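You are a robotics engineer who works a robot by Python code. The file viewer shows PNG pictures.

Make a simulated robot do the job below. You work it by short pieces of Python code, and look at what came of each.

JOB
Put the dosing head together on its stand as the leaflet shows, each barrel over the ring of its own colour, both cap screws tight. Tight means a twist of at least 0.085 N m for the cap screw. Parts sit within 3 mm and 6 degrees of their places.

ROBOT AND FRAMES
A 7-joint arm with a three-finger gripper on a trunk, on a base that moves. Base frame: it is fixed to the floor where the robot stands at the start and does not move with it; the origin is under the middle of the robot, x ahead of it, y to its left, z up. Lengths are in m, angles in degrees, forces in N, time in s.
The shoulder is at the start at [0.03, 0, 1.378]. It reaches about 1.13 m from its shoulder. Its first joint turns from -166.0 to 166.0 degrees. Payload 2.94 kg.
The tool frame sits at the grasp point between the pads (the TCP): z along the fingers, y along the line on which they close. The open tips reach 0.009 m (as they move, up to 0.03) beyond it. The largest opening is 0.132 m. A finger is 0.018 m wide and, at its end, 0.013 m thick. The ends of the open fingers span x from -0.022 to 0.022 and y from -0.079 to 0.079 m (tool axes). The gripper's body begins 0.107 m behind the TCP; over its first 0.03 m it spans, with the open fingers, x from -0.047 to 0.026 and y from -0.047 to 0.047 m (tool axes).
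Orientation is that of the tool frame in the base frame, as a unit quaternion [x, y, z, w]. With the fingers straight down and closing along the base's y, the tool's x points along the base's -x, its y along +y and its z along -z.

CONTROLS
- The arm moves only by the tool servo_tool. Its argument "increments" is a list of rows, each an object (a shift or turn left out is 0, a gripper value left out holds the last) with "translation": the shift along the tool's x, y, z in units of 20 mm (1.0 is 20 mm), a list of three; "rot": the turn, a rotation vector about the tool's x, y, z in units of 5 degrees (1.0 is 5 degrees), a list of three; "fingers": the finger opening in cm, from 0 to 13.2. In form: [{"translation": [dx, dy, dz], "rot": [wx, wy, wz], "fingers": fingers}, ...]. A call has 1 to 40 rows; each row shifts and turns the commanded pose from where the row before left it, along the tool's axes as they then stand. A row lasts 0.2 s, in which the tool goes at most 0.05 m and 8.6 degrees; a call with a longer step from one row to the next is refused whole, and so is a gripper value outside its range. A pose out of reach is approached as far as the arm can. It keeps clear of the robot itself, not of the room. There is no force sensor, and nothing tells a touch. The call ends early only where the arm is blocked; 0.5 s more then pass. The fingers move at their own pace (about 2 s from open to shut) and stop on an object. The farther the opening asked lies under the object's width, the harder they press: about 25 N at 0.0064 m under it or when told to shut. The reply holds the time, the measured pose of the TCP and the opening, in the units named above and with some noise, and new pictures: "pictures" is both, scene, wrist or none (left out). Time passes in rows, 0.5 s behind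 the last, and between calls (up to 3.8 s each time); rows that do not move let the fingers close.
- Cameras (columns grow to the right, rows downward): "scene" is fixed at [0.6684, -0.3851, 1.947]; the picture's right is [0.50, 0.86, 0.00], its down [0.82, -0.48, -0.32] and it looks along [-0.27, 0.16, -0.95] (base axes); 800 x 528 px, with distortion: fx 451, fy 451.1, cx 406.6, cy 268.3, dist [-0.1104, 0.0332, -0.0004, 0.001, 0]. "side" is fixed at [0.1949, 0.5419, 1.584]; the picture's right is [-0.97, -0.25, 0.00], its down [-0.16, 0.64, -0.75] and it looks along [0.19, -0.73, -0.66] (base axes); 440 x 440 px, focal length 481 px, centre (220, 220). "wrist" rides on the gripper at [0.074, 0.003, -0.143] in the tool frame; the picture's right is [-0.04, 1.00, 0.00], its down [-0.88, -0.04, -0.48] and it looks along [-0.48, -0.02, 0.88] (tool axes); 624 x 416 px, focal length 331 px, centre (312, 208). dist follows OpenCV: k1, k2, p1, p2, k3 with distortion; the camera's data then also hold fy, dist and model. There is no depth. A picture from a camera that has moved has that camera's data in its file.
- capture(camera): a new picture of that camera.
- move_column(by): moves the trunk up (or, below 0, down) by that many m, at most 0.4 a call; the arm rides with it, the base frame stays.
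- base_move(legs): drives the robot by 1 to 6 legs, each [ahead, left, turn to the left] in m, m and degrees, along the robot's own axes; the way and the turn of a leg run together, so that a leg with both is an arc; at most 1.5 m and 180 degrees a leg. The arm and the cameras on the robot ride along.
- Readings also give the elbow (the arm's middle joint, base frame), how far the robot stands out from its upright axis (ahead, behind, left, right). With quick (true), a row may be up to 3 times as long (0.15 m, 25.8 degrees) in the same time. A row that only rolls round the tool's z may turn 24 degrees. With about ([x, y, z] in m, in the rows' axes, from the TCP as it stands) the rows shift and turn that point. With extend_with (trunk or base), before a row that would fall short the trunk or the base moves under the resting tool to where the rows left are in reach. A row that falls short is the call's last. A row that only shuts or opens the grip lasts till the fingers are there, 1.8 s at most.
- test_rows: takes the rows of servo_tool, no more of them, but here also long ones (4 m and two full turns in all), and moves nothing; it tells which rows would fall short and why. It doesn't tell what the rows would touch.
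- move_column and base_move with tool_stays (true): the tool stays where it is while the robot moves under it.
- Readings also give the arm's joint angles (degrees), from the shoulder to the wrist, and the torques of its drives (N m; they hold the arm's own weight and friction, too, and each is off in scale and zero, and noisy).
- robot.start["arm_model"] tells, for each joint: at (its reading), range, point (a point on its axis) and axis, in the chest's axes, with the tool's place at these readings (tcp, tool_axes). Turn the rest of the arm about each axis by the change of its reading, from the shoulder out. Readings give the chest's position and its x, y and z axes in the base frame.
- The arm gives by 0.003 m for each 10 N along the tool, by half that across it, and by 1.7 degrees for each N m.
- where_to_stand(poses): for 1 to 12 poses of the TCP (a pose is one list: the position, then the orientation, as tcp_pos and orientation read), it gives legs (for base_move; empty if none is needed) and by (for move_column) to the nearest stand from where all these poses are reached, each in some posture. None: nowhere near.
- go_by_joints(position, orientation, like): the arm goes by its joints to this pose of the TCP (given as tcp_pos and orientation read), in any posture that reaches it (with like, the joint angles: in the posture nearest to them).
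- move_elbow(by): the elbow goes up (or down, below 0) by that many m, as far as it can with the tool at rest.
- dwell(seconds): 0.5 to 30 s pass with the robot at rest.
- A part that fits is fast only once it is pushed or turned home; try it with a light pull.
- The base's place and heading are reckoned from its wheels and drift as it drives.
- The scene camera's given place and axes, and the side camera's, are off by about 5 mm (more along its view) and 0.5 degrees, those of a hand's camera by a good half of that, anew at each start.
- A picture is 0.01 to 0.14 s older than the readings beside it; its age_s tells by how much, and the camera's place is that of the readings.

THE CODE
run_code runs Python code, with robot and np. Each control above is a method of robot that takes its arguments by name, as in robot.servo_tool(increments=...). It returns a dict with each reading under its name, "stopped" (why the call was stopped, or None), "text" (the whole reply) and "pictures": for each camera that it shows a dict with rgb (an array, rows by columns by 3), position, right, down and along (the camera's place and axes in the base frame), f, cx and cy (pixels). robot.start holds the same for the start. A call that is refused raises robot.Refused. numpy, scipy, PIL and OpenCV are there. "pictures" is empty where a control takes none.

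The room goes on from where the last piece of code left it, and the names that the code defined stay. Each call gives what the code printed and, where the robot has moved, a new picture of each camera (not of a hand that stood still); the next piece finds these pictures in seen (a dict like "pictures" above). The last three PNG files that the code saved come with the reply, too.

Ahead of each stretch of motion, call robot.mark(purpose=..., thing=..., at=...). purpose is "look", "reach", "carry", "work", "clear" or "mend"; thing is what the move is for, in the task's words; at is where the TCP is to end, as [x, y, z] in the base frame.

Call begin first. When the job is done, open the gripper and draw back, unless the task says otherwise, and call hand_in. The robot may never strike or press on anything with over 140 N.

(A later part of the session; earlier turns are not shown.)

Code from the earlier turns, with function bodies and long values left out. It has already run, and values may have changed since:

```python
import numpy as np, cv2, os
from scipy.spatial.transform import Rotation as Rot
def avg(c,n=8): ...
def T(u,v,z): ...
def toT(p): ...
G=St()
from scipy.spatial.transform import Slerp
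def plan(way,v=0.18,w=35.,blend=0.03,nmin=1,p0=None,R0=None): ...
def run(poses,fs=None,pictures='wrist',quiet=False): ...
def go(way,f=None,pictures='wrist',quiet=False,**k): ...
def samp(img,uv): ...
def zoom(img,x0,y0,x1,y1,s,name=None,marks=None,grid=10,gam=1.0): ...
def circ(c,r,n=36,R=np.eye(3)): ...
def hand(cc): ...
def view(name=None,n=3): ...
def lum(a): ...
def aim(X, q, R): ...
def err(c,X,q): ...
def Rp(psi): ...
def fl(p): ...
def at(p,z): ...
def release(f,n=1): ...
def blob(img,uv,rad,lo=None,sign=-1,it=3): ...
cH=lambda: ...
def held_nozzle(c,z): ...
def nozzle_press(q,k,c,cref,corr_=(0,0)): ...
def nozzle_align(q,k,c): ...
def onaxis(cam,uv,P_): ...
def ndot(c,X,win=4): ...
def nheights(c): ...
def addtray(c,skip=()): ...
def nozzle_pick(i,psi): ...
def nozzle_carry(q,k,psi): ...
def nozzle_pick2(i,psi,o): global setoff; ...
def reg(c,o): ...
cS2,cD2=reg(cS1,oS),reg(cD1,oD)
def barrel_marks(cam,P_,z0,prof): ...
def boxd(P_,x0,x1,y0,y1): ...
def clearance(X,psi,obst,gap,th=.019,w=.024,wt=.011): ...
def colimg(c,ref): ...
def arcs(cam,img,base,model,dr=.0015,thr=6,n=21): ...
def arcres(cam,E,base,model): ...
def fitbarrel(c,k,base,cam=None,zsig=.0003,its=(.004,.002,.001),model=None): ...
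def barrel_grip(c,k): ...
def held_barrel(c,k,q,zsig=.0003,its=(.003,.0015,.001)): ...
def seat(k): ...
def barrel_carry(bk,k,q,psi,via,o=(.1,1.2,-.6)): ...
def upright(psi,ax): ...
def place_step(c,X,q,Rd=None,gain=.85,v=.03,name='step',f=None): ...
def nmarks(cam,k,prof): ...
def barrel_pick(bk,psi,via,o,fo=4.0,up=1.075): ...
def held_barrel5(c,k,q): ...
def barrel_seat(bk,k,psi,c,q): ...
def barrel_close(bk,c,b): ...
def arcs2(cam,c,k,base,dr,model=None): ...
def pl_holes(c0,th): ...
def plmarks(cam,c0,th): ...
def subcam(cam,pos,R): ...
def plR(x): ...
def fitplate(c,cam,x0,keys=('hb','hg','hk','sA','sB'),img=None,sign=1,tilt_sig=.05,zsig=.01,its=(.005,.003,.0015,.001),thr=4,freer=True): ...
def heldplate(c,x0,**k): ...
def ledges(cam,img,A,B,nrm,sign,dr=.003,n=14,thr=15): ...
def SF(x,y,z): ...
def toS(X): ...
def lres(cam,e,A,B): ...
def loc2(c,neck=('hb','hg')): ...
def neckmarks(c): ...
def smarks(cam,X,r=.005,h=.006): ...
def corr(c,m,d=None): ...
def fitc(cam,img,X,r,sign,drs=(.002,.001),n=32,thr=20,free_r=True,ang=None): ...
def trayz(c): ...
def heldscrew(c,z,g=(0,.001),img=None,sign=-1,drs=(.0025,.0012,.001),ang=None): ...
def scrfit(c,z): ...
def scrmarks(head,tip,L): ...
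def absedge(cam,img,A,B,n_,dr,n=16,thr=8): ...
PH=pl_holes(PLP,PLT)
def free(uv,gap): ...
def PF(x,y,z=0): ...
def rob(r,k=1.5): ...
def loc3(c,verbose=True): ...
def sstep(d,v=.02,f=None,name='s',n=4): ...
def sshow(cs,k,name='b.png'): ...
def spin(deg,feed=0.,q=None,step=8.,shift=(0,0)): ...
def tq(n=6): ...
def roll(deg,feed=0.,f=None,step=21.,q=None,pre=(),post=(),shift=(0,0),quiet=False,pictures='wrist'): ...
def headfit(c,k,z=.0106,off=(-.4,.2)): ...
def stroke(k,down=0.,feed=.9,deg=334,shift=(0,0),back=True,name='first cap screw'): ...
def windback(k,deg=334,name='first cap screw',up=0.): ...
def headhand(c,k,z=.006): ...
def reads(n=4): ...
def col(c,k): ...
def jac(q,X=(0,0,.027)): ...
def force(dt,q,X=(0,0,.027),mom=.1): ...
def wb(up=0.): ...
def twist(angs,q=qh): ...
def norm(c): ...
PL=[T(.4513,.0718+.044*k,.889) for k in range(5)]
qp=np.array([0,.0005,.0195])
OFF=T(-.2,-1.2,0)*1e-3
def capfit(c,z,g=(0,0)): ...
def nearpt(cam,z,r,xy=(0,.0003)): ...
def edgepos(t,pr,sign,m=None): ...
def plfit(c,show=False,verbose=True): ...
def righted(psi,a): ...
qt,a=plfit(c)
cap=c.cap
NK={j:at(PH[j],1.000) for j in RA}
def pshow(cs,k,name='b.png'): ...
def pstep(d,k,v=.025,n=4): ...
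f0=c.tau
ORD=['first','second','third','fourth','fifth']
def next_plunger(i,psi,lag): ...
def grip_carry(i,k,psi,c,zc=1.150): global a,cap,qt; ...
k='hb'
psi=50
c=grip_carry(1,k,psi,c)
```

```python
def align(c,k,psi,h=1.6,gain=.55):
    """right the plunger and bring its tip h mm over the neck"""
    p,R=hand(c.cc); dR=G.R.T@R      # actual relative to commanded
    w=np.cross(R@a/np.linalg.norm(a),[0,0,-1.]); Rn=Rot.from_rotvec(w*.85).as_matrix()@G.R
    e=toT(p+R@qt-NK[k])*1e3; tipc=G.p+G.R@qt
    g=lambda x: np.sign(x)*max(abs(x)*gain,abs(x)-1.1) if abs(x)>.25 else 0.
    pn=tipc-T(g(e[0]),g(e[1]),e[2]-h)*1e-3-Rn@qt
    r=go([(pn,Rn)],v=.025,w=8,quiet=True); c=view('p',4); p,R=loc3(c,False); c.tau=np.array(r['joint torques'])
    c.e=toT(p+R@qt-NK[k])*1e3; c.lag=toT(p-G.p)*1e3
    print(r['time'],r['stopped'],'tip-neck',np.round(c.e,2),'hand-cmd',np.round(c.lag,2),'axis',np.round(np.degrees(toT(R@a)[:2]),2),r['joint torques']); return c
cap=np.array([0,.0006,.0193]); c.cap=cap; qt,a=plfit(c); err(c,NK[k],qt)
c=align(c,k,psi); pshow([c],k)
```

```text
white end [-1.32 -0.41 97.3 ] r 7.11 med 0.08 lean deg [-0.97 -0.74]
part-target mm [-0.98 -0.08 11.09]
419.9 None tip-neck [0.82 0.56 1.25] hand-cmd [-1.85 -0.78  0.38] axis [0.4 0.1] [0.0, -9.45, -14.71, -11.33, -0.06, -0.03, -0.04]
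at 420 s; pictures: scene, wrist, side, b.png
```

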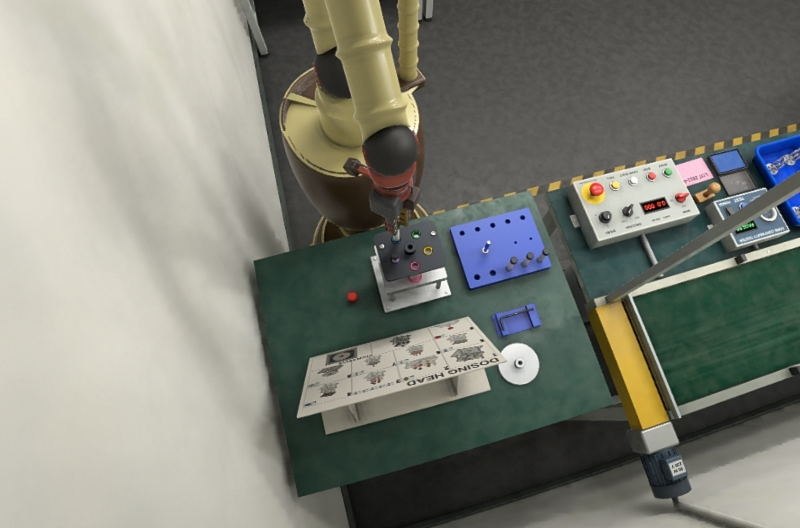

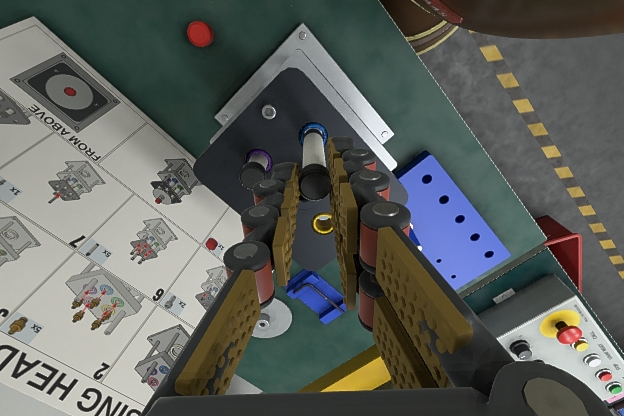

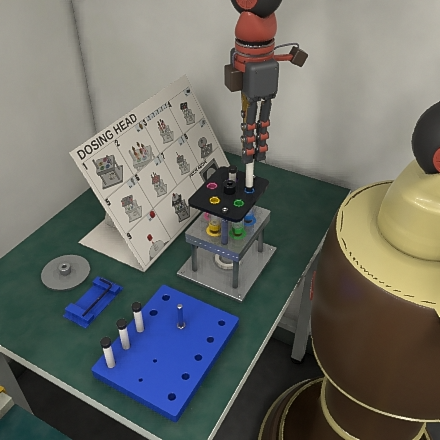

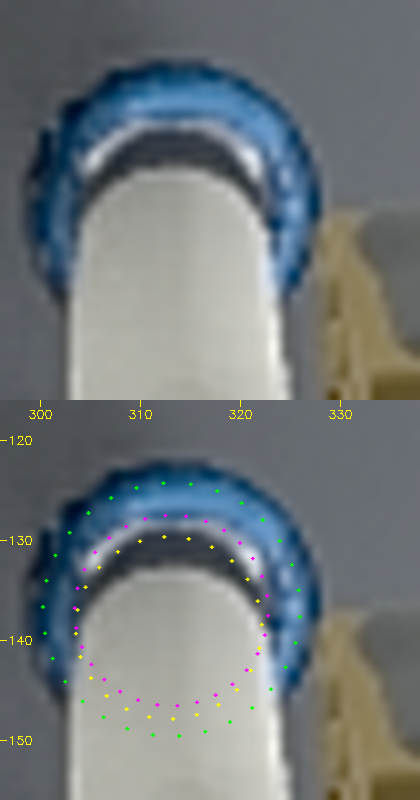

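```python
def feed(i,k,c):
    f0=c.tau; n=-np.clip(c.e[:2]*.3,-.3,.3)
    c=pstep([n[0],n[1],-c.e[2]-6.],k,v=.025)
    if c.e[2]>-3.5: print('did not enter'); return c
    robot.mark(purpose='work',thing=ORD[i]+' plunger (push home)',at=[float(x) for x in G.p+[0,0,(-59-c.e[2])*1e-3]])
    dz=-56.3-c.e[2]; P=plan([(G.p+[0,0,(dz+4)*1e-3],None)],v=.055)[:-1]+[(G.p+[0,0,(dz+x)*1e-3],G.R) for x in (3,.5,-1.5,-3.)]
    r=run(P,quiet=True); c=view('p',4); p,R=loc3(c,False); c.tau=np.array(r['joint torques']); c.e=toT(p+R@qt-NK[k])*1e3; c.lag=toT(p-G.p)*1e3
    print(r['time'],r['stopped'],'tip-neck',np.round(c.e,2),'hand-cmd',np.round(c.lag,2),'force',force(c.tau-f0,c.q)[:3]); capfit(c,cap[2]); return c
c=feed(1,k,c)
```

```text
420.8 None tip-neck [ 1.46  0.13 -5.65] hand-cmd [-0.81 -0.98  0.73] axis [0.32 0.07] gap 0.0171 [-0.06, -9.06, -15.38, -11.92, 0.04, 0.05, -0.02]
422.9 None tip-neck [  1.49  -0.02 -55.12] hand-cmd [-0.83 -1.61  4.91] force [  1.24  -0.73 -10.74]
cap in hand [-0.97  1.05 19.3 ] r 8.02 rms 0.36 26
at 423 s; pictures: scene, wrist, side
```

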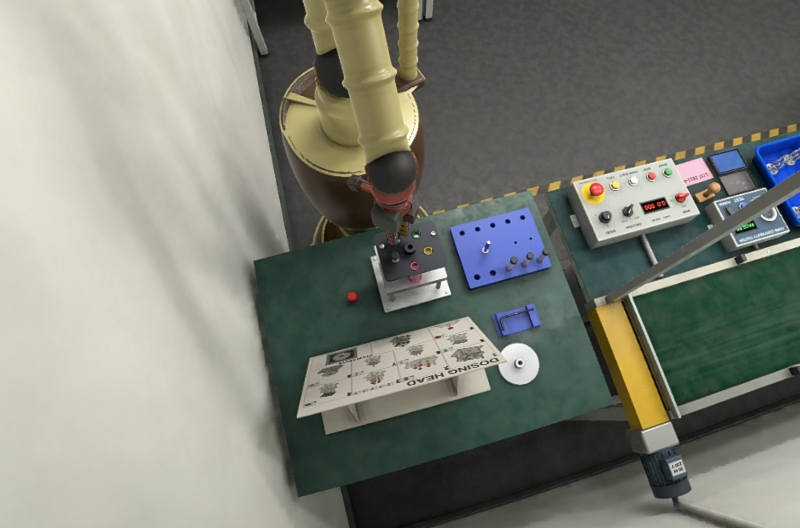

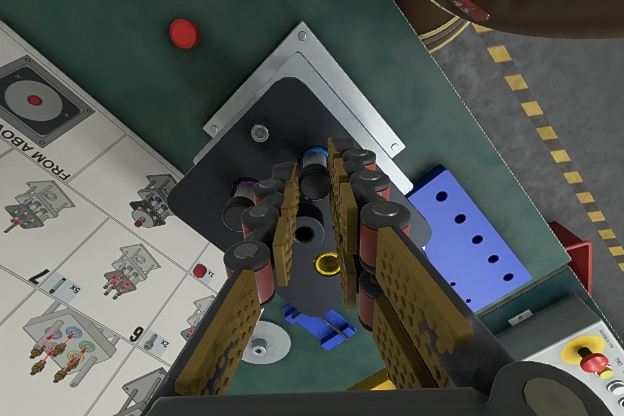

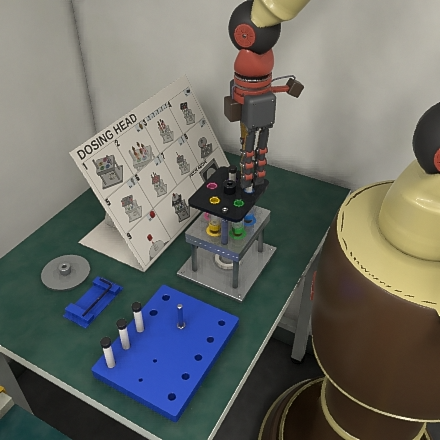

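```python
c=next_plunger(2,0,c.lag[2])
s=avg('side',8); zoom(s['rgb'],205,150,275,215,12,name='a.png',gam=.7,marks=[cD2.proj(circ(at(PH[j],1.0307),.009,16)) for j in ('hp','hb')])
```

```text
t=427.7 stop=None hand=[0.4501 0.1602 0.908 ] hand-cmd=[-1.3 -0.4 -0.5] rot=[-0.06  0.46  0.51] tiltz=[-0.46 -0.07] read-hand=[-0.8 -0.1 -0.4] gap=0.0261 q=[-21.1, 16.5, 37.9, 96.1, 0.2, 29.7, 35.4] tau=[0.75, -22.4, -19.09, -9.06, 0.13, -0.15, -0.09]
cap in hand [-1.8  -0.26 18.99] r 7.66 rms 0.2 26
at 428 s; pictures: scene, wrist, side, b.png, a.png
```

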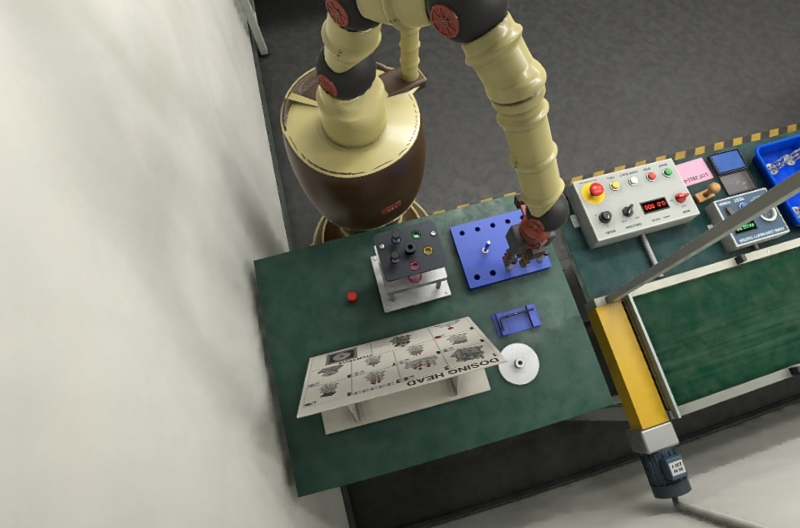

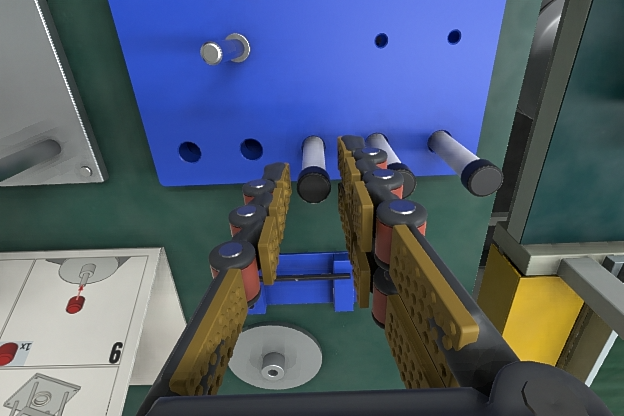

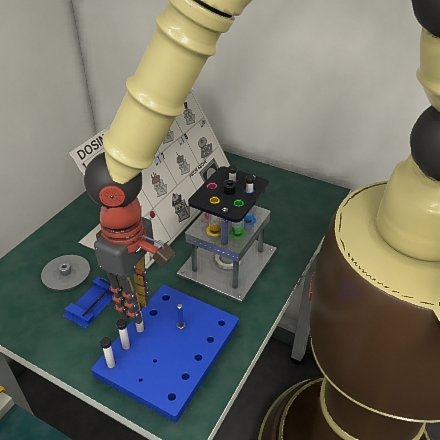

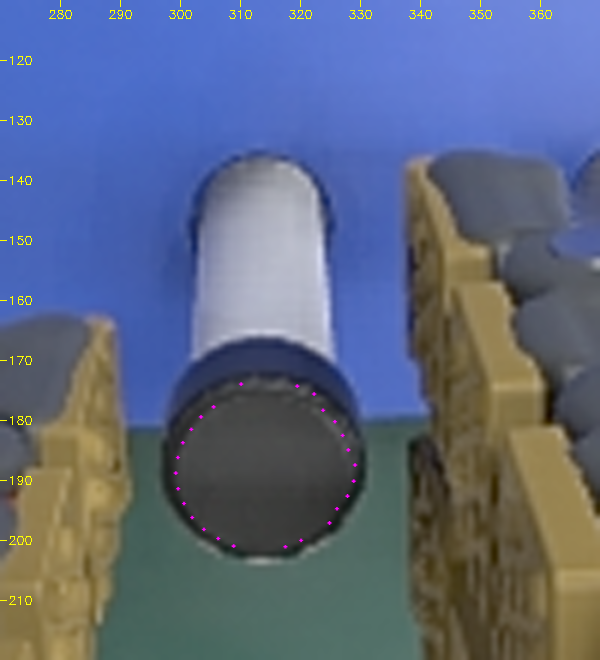

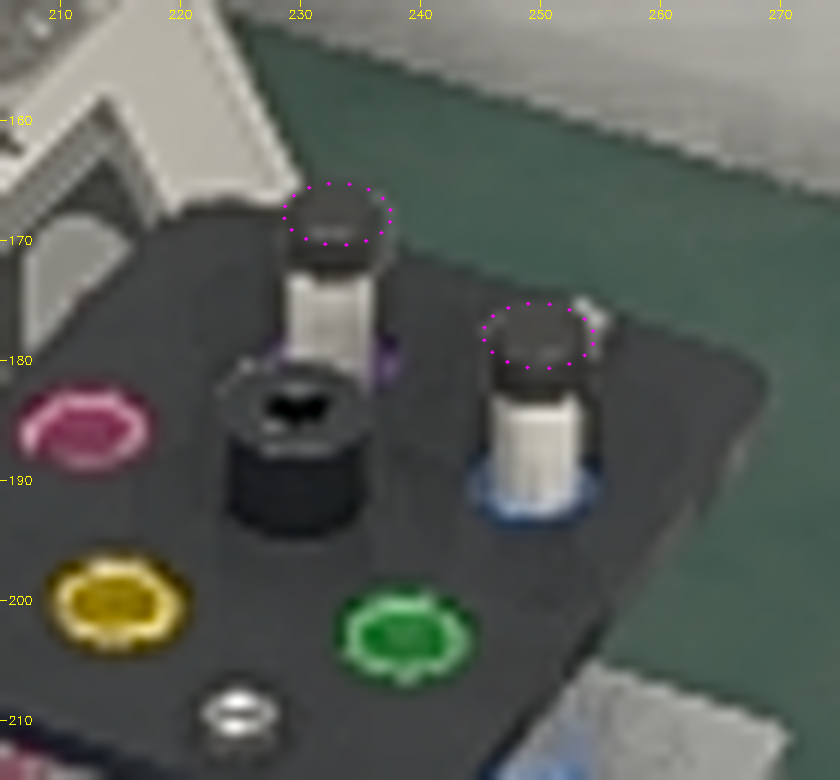

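```python
def grip_carry(i,k,psi,c,zc=1.150):
    global qt,a,cap
    X=c.cap; d=np.array([X[0]-.0002,X[1]-.0004,0])*.65; z=.5*X[2]+.5*.0197
    p1=G.p+G.R@d
    r=run([(p1,G.R)]*4,[None,0.,0.,0.],quiet=True); c=view('P%d grip'%i,3); print('gap',r['finger_gap'])
    if not .015<r['finger_gap']<.019: return c
    Xg,e=capfit(c,z); cap=np.array([Xg[0]-.0002,Xg[1],z]); print('cap',cap)
    qt=cap+[0,0,.087]; Rt=Rp(psi); tg=aim(NK[k]+[0,0,.0075],qt,Rt)-OFF
    Rm=Slerp([0,1],Rot.from_matrix([G.R,Rt]))(.6).as_matrix()
    way=[(G.p+[0,0,.035],G.R),(at(G.p,1.04),G.R),(T(.44,.03,zc),Rm),(at(tg,zc),Rt),(tg,Rt)]
    robot.mark(purpose='carry',thing=ORD[i]+' plunger',at=[float(x) for x in tg-[0,0,.064]])
    r=go(way,v=.15,w=42,blend=.025)
    c=view(k+' hover',6); loc3(c); c.cap=cap; qt,a=plfit(c); c.e=err(c,NK[k],qt); pshow([c],k); return c
k='hk'; psi=-10; c=grip_carry(2,k,psi,c,zc=1.135)
```

```text
gap 0.0169
cap in hand [-0.55  0.44 19.35] r 7.94 rms 0.35 26
cap [-0.0007  0.0004  0.0193]
t=433.1 stop=None hand=[ 0.4376 -0.0957  1.1155] hand-cmd=[ 0.8 -0.9  1.7] rot=[-0.21  0.42  0.34] tiltz=[-0.42 -0.21] read-hand=[ 0.8  1.  -1.3] gap=0.0169 q=[8.3, -11.2, 29.3, 113.1, -0.1, 49.1, 16.3] tau=[1.02, -13.61, -17.1, -11.17, 0.16, -0.07, -0.1]
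loc3 {'F': 3, 'Bk': 6, 'L': 18, 'R': 5} {'hk': 13, 'hy': 24, 'hg': 24, 'hb': 13, 'hp': 14} d [ 0.38  0.59 -1.59] [ 0.07 -0.03 -0.02] med 0.45 hand [ 0.4381 -0.095   1.1139] tilt [-0.4  -0.13] hand-cmd [ 1.19 -0.16  0.07]
white end [-2.25  0.51 97.35] r 7.18 med 0.1 lean deg [-1.11  0.05]
part-target mm [2.31 0.59 7.56]
at 433 s; pictures: scene, wrist, side, b.png
```

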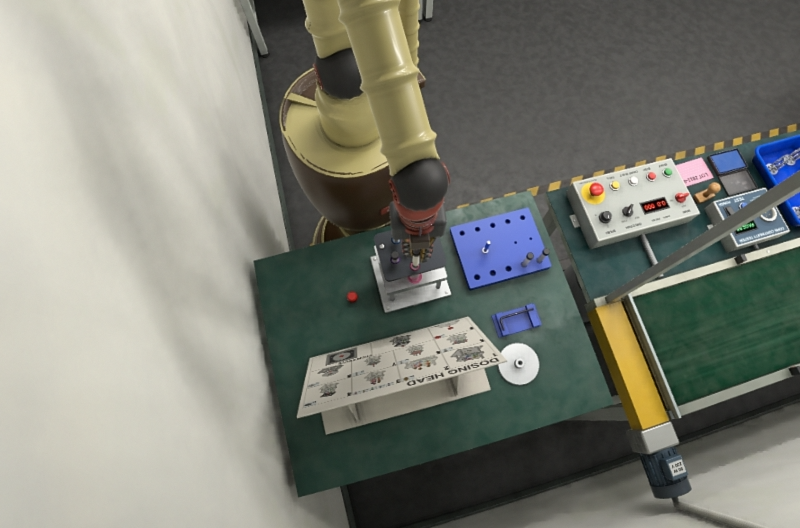

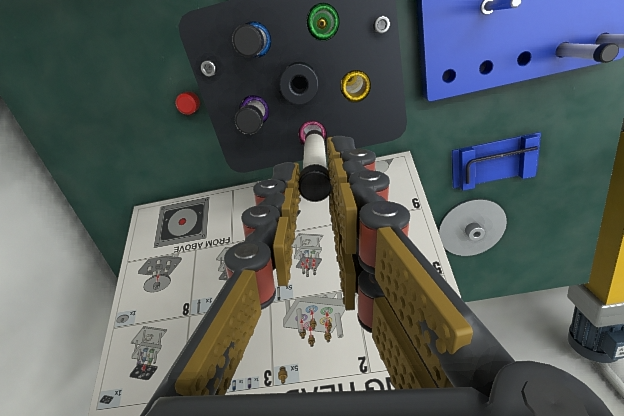

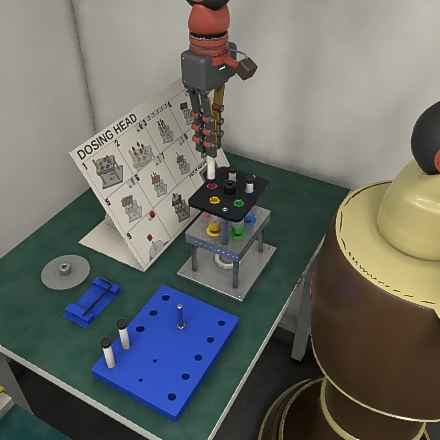

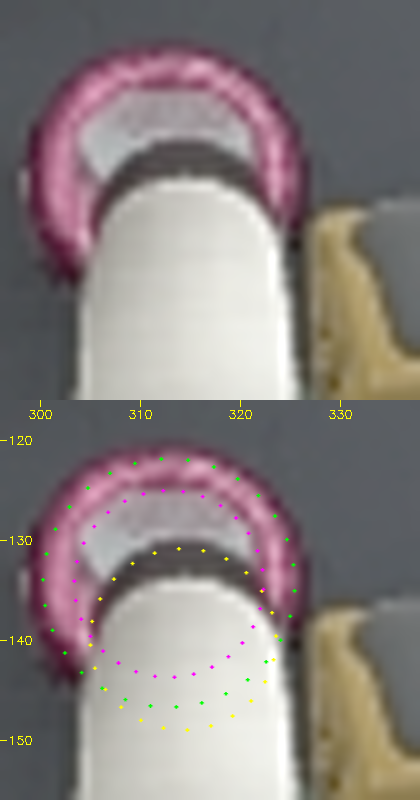

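```python
c=align(c,k,psi); pshow([c],k)
if np.hypot(*c.e[:2])<1.15: c=feed(2,k,c)
```

```text
434.0 None tip-neck [ 0.17 -0.7   1.84] hand-cmd [ 0.61 -0.85  0.3 ] axis [-0.05 -0.19] [-0.26, -13.73, -17.31, -11.79, -0.06, 0.18, 0.06]
435.3 None tip-neck [ 0.42 -0.33 -6.59] hand-cmd [ 0.63 -0.66 -0.29] axis [ 0.1 -0.2] gap 0.0169 [0.82, -13.66, -17.06, -11.23, 0.16, 0.16, -0.03]
437.3 None tip-neck [ -0.17  -0.19 -58.89] hand-cmd [-0.03 -0.81  0.11] force [-0.86  0.1  -5.15]
cap in hand [-0.29  0.41 19.35] r 8.12 rms 0.2 28
at 437 s; pictures: scene, wrist, side, b.png
```

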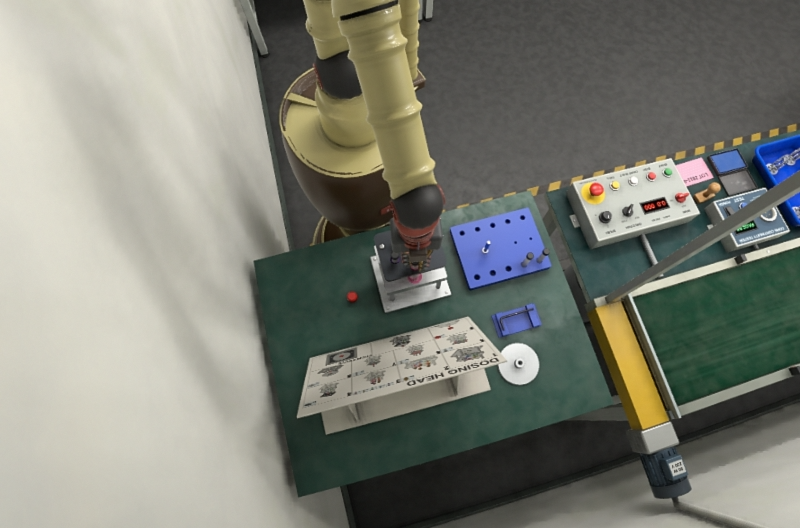

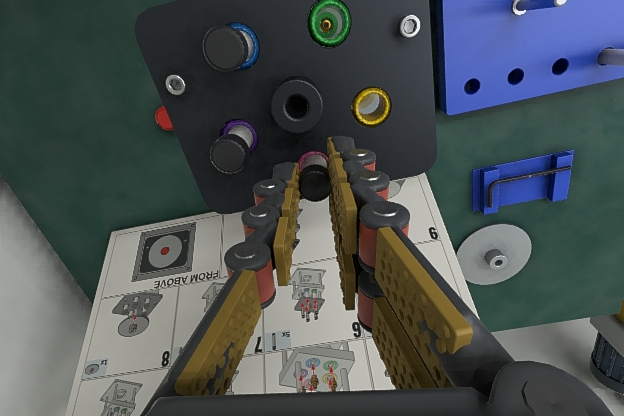

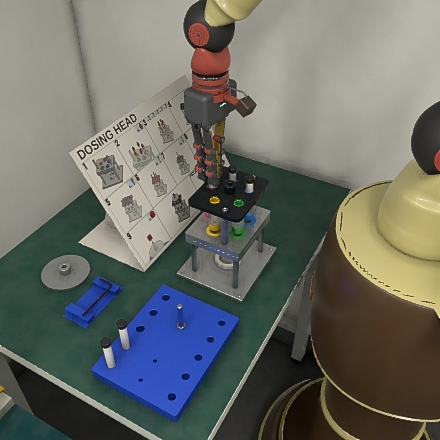

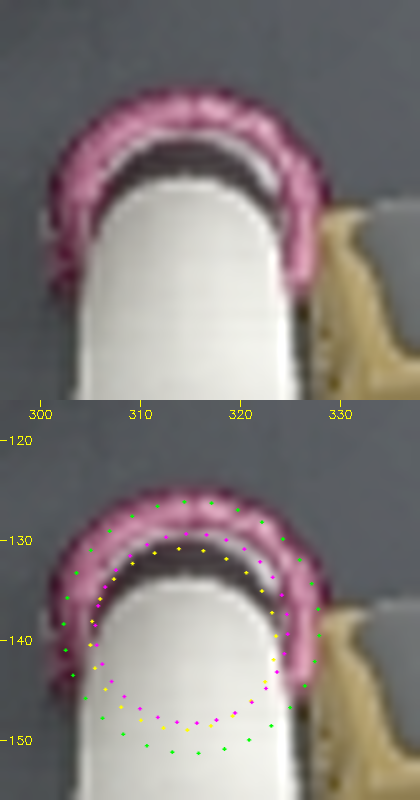

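```python
f1=c.tau; c=pstep([0,0,-2.5],k,v=.015); print(force(c.tau-f1,c.q)); capfit(c,cap[2])
```

```text
438.1 None tip-neck [ -0.04  -0.24 -58.75] hand-cmd [-0.52 -0.6   2.75] axis [ 0.47 -0.19] gap 0.0169 [-0.87, -10.7, -12.75, -7.06, 0.13, 0.41, -0.01]
[-0.91  0.98 -4.24 -0.02 -0.01  0.05]
cap in hand [-0.29  0.43 19.35] r 8.12 rms 0.21 27
at 438 s; pictures: scene, wrist, side
```

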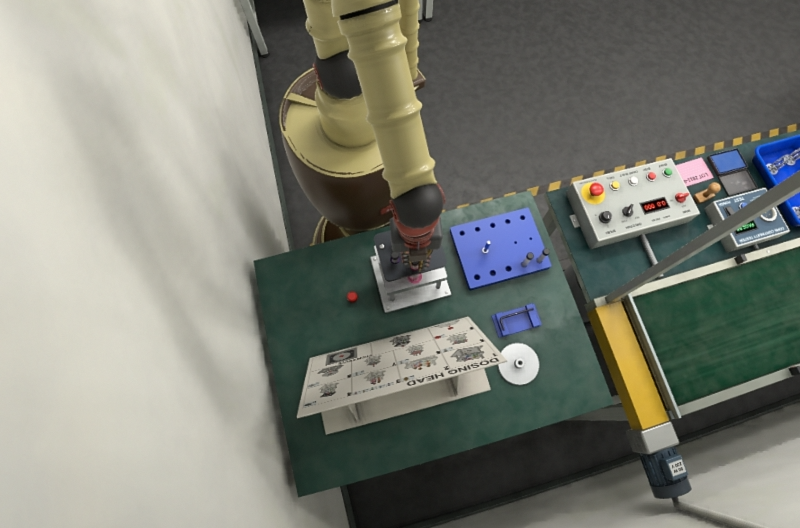

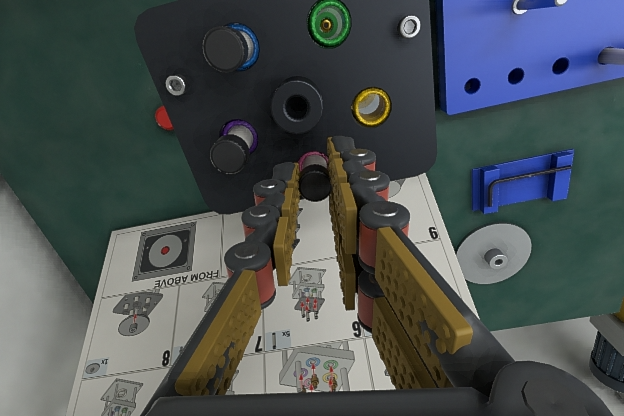

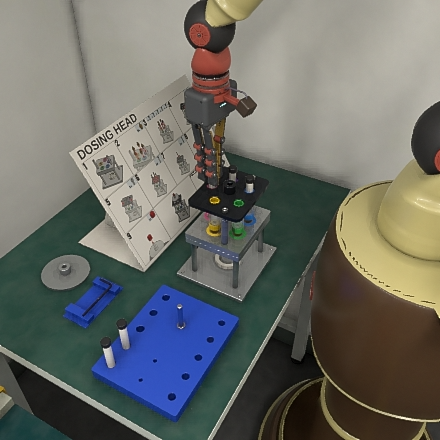

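```python
def capheight(c,j,r=.0076):
    out=[]
    h=fitc(c.cc,lum(c.f32),at(PH[j],1.0307),r,-1,drs=(.002,.0012,.0008),thr=4)
    if h is None: print(j,'no fit'); return
    px=c.cc.proj(h[0][None])[0]; zs=np.linspace(1.02,1.04,201); pp=c.cc.proj(np.array([at(PH[j],z) for z in zs])); i=np.argmin(np.linalg.norm(pp-px,axis=1))
    print(j,'cap z',round(zs[i],4),'miss',np.round(px-pp[i],2),'r',round(h[1]*1e3,2),round(h[2],2),len(h[3]))
for j in('hp','hb'): capheight(c,j)
c=next_plunger(3,0,c.lag[2])
s=avg('side',12); zoom(s['rgb'],200,155,270,215,13,name='a.png',gam=.7,marks=[cD2.proj(circ(at(PH[j],1.0207),.009,16)) for j in ('hp','hb','hk')])
L_=lum(s['f32'])
for j in('hp','hb','hk'):
    P_=cD2.proj(circ(at(PH[j],1.0207),.009,90)); n_=P_[P_[:,1].argmax()]; ys=np.arange(n_[1]-4,n_[1]+4,.1)
    print(j,np.round([edgepos(ys,samp(L_,np.c_[np.full_like(ys,n_[0]+dx),ys]),1)-n_[1] for dx in(-1,0,1)],2))
```

```text
hp cap z 1.0318 miss [0.21 0.19] r 8.37 0.39 31
hb cap z 1.0324 miss [-0.19 -1.07] r 8.25 0.49 31
t=443.2 stop=None hand=[0.4477 0.2052 0.9103] hand-cmd=[-3.7  0.6  1.8] rot=[0.04 0.19 0.28] tiltz=[-0.19  0.04] read-hand=[-0.4 -0.3 -0.9] gap=0.0263 q=[-25.1, 18.8, 36.8, 92.4, 0.3, 31.7, 39.5] tau=[0.67, -24.66, -19.31, -8.77, 0.13, -0.04, -0.09]
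cap in hand [-2.64 -1.11 21.33] r 7.88 rms 0.41 32
hp [-0.83 -0.82 -1.02]
hb [-0.95 -0.95 -0.96]
hk [-0.71 -0.67 -0.75]
at 443 s; pictures: scene, wrist, side, b.png, a.png
```

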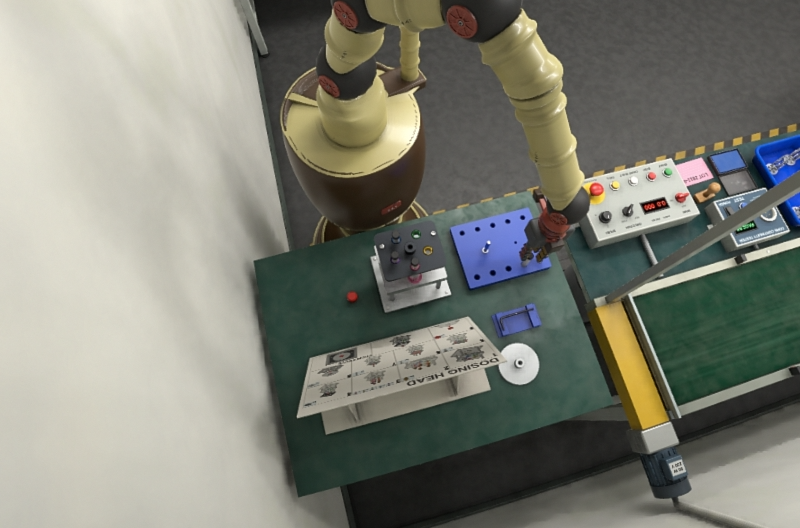

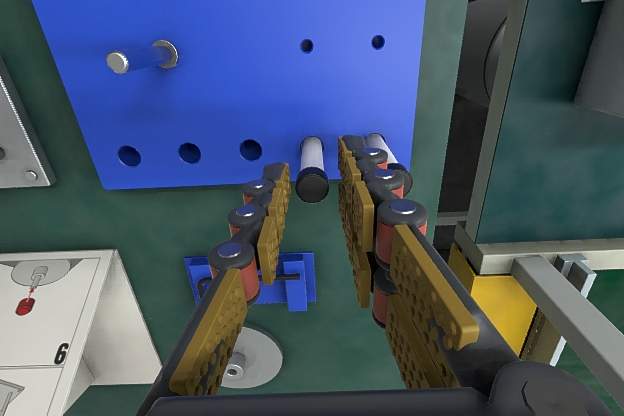

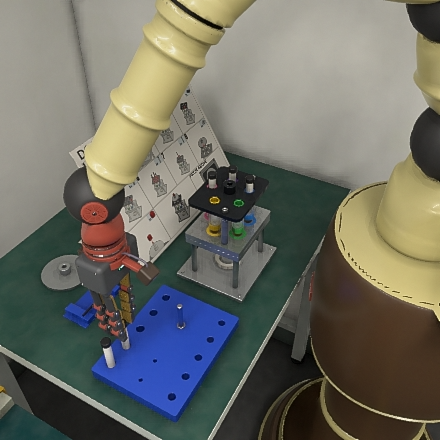

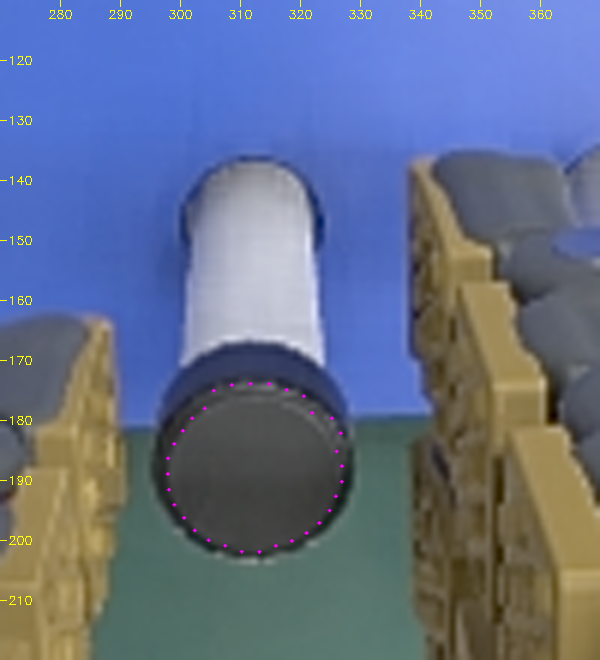

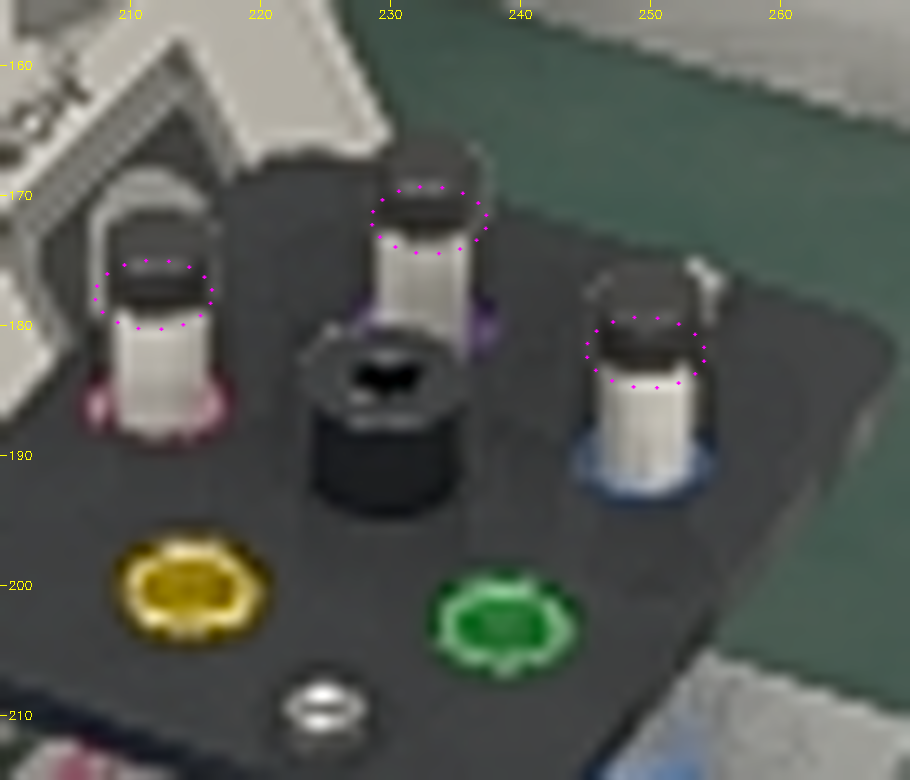

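```python
k='hg'; psi=-20; c=grip_carry(3,k,psi,c,zc=1.135)
```

```text
gap 0.0169
cap in hand [-0.63  0.58 20.51] r 7.87 rms 0.38 30
cap [-0.0008  0.0006  0.0205]
t=448.9 stop=None hand=[ 0.3611 -0.0736  1.1148] hand-cmd=[-3.2 -2.1 -0.2] rot=[-0.31  0.02  0.5 ] tiltz=[-0.02 -0.31] read-hand=[-1.1 -0.4  0.8] gap=0.0169 q=[2.8, -21.2, 30.2, 122.9, -0.3, 48.0, 31.8] tau=[-0.05, -8.31, -14.68, -12.3, 0.11, -0.06, -0.02]
loc3 {'F': 23, 'Bk': 0, 'L': 11, 'R': 23} {'hb': 11} d [-0.98  0.62 -0.13] [ 0.05  0.04 -0.05] med 0.33 hand [ 0.3599 -0.073   1.1146] tilt [-0.07 -0.27] hand-cmd [-4.32 -1.43 -0.42]
white end [-1.87  0.14 98.51] r 7.13 med 0.1 lean deg [-0.77 -0.33]
part-target mm [-3.32 -1.59  7.08]
at 449 s; pictures: scene, wrist, side, b.png
```

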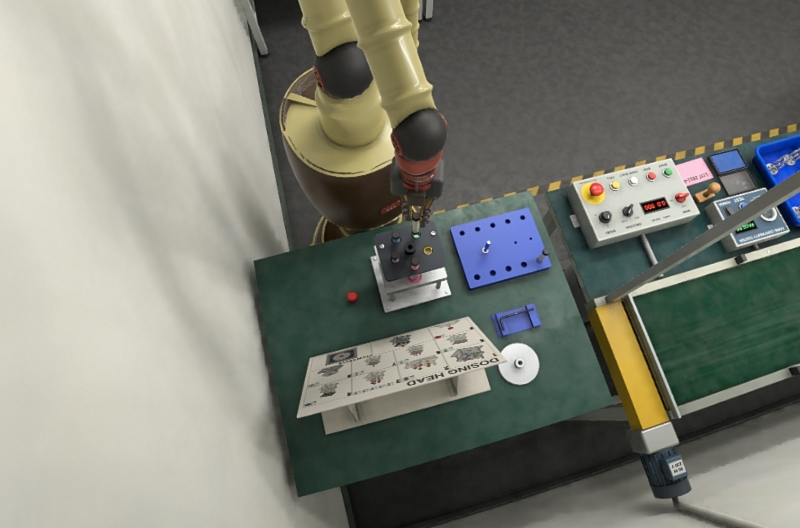

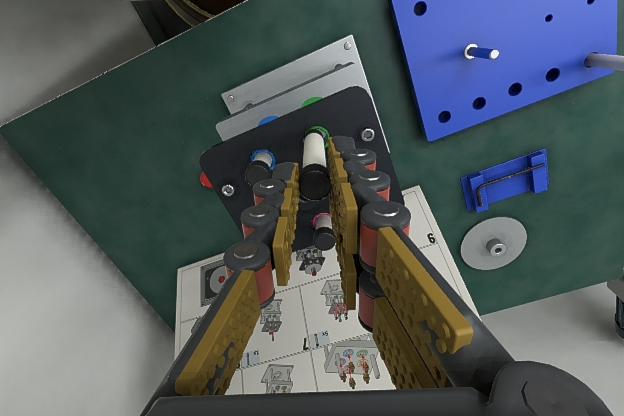

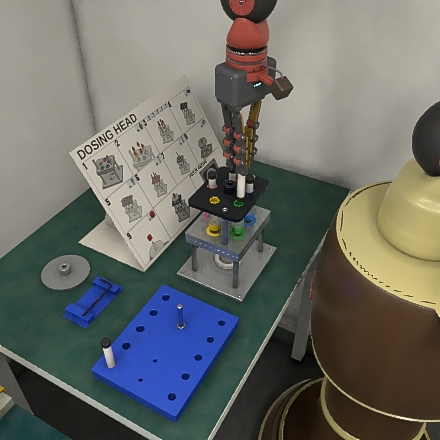

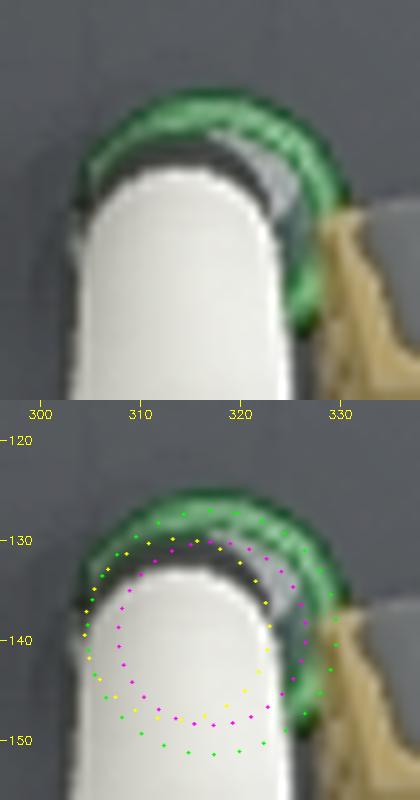

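```python
def feed(i,k,c):
    f0=c.tau; n=-np.clip(c.e[:2]*.3,-.3,.3)
    c=pstep([n[0],n[1],-c.e[2]-6.],k,v=.025)
    if c.e[2]>-3.5: print('did not enter'); return c
    robot.mark(purpose='work',thing=ORD[i]+' plunger (push home)',at=[float(x) for x in G.p+[0,0,(-59-c.e[2])*1e-3]])
    dz=-57.3-c.e[2]; P=plan([(G.p+[0,0,(dz+4)*1e-3],None)],v=.055)[:-1]+[(G.p+[0,0,(dz+x)*1e-3],G.R) for x in (3,.5,-1.8,-3.5)]
    r=run(P,quiet=True); c=view('p',4); p,R=loc3(c,False); c.tau=np.array(r['joint torques']); c.e=toT(p+R@qt-NK[k])*1e3; c.lag=toT(p-G.p)*1e3
    print(r['time'],r['stopped'],'tip-neck',np.round(c.e,2),'hand-cmd',np.round(c.lag,2),'force',force(c.tau-f0,c.q)[:3]); capfit(c,cap[2]); return c
c=align(c,k,psi); pshow([c],k)
if np.hypot(*c.e[:2])<1.15: c=feed(3,k,c)
```

```text
449.9 None tip-neck [ 1.87 -0.39  1.75] hand-cmd [-1.16 -1.71 -0.27] axis [-0.02  0.2 ] [-0.51, -9.88, -15.06, -11.86, 0.03, -0.11, 0.01]
at 450 s; pictures: scene, wrist, side, b.png
```

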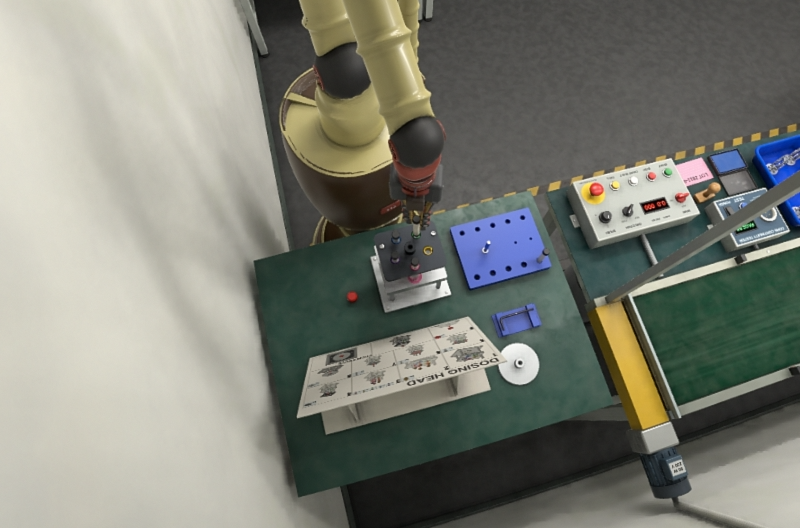

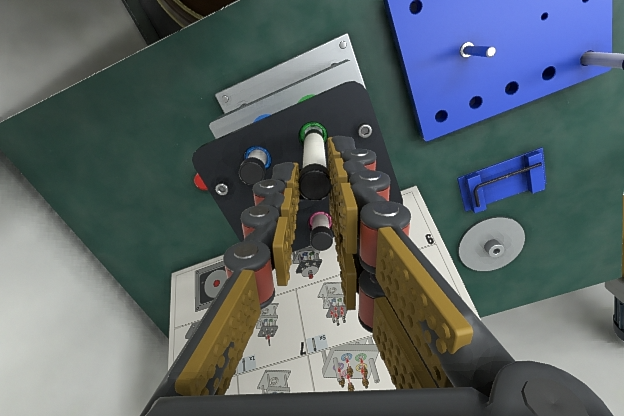

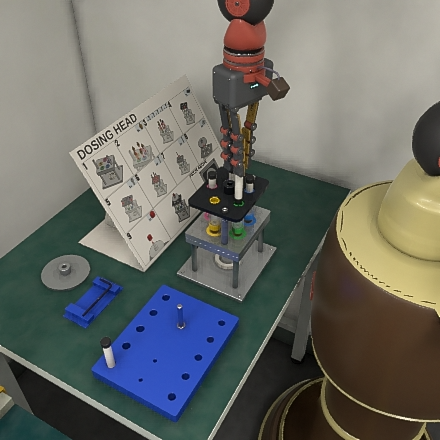

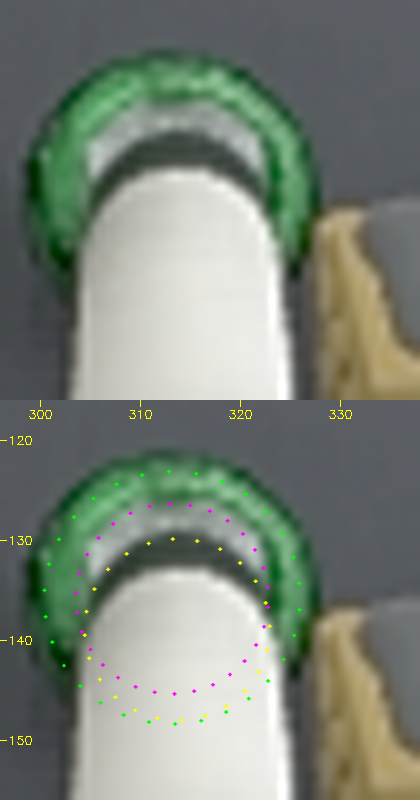

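```python
P=[(G.p+T(-x,.1*x,-.3*x)*1e-3,G.R) for x in (.3,.7,1.0,1.1)]
run(P,quiet=True); c=view('p',4); p,R=loc3(c,False); c.tau=np.array(G.last['joint torques']); c.e=toT(p+R@qt-NK[k])*1e3; c.lag=toT(p-G.p)*1e3; print(c.e,c.lag); pshow([c],k)
if np.hypot(*c.e[:2])<1.15: c=feed(3,k,c)
```

```text
[1.4116 0.6455 2.285 ] [-0.7553 -0.8135  0.5963]
at 451 s; pictures: scene, wrist, side, b.png
```

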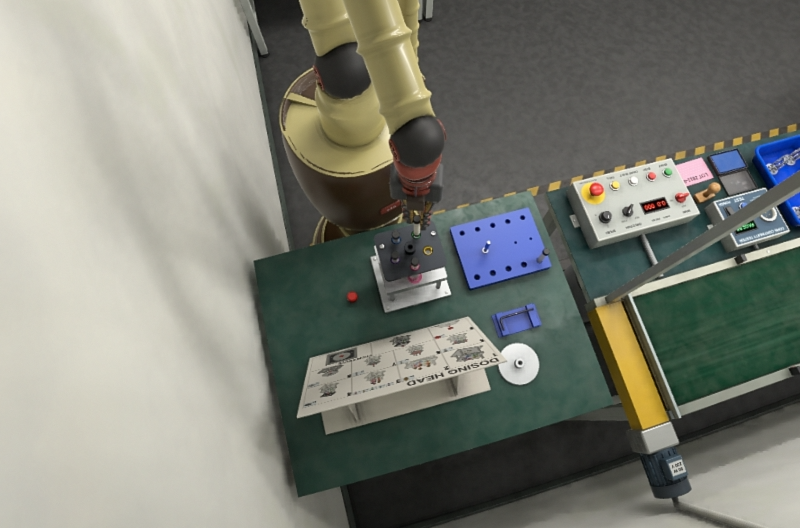

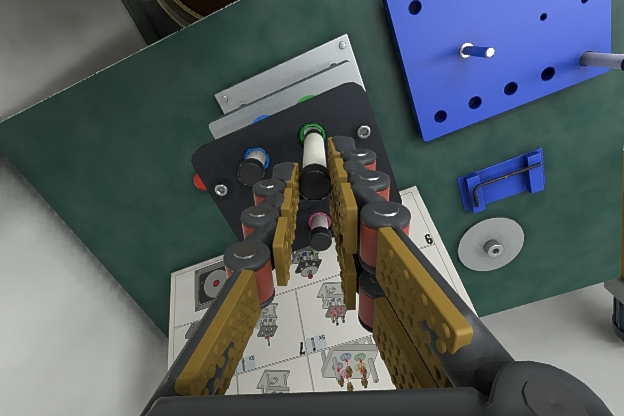

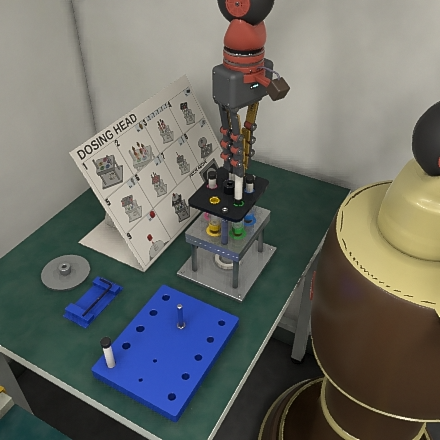

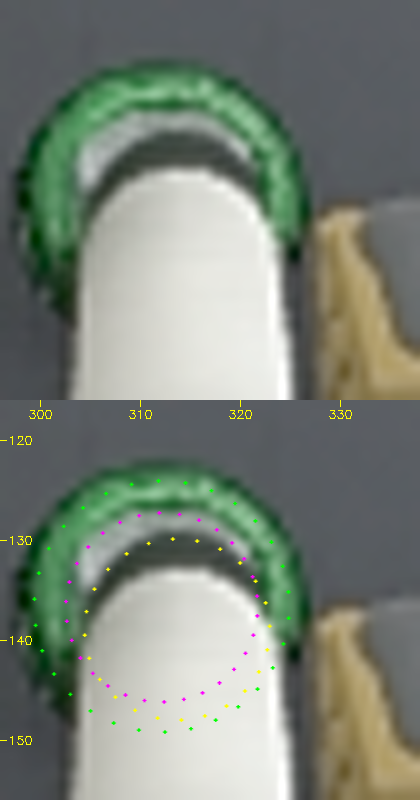

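```python
def feed(i,k,c,n=None):
    f0=c.tau; n=-np.clip(c.e[:2]*.4,-.6,.6) if n is None else n
    P=[(G.p+T(n[0]*s,n[1]*s,-(c.e[2]+5.5)*z)*1e-3,G.R) for s,z in((.6,.08),(1,.25),(1,.55),(1,.85),(1,1))]
    r=run(P,quiet=True); c=view('p',4); p,R=loc3(c,False); c.tau=np.array(r['joint torques']); c.e=toT(p+R@qt-NK[k])*1e3; c.lag=toT(p-G.p)*1e3; print(np.round(c.e,2),np.round(c.lag,2),force(c.tau-f0,c.q)[:3])
    if c.e[2]>-3.5: print('did not enter'); return c
    robot.mark(purpose='work',thing=ORD[i]+' plunger (push home)',at=[float(x) for x in G.p+[0,0,(-59-c.e[2])*1e-3]])
    dz=-57.3-c.e[2]; P=plan([(G.p+[0,0,(dz+4)*1e-3],None)],v=.055)[:-1]+[(G.p+[0,0,(dz+x)*1e-3],G.R) for x in (3,.5,-1.8,-3.5)]
    r=run(P,quiet=True); c=view('p',4); p,R=loc3(c,False); c.tau=np.array(r['joint torques']); c.e=toT(p+R@qt-NK[k])*1e3; c.lag=toT(p-G.p)*1e3
    print(r['time'],r['stopped'],'tip-neck',np.round(c.e,2),'hand-cmd',np.round(c.lag,2),'force',force(c.tau-f0,c.q)[:3]); capfit(c,cap[2]); return c
c=feed(3,k,c)
```

```text
[-0.41  0.19 -6.46] [-1.99 -1.04 -0.36] [ 0.16 -0.53  0.22]
454.5 None tip-neck [  0.08   0.55 -57.  ] hand-cmd [-1.75 -0.16  3.44] force [ 0.09  0.91 -8.75]
cap in hand [-0.49  0.54 20.51] r 8.02 rms 0.34 26
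at 455 s; pictures: scene, wrist, side
```

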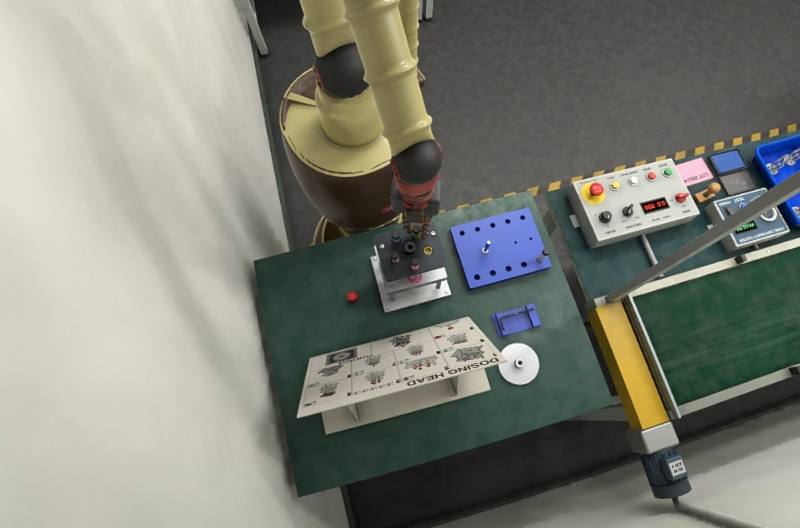

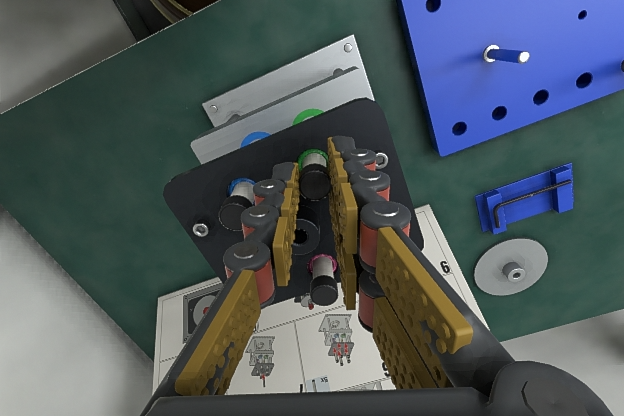

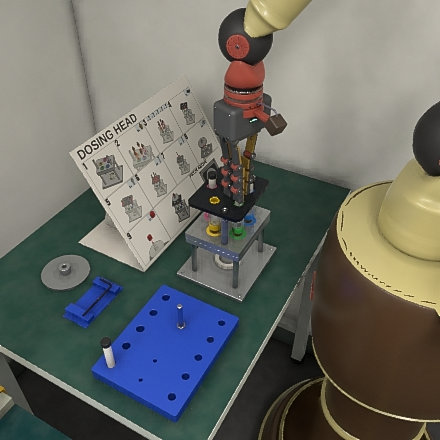

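```python
PL[4]=PL[4]+T(1.5,-1.,0)*1e-3
c=next_plunger(4,40,c.lag[2])
```

```text
t=459.7 stop=None hand=[0.4514 0.2493 0.9077] hand-cmd=[-1.8  1.6 -0.8] rot=[-0.5   0.15  0.12] tiltz=[-0.15 -0.5 ] read-hand=[-0.4  0.6  0.5] gap=0.0258 q=[-28.3, 22.6, 35.6, 87.2, -0.1, 34.7, 3.2] tau=[0.21, -24.96, -20.09, -9.73, 0.09, 0.0, -0.09]
cap in hand [ 1.24 -0.25 18.73] r 7.49 rms 0.11 32
at 460 s; pictures: scene, wrist, side, b.png
```

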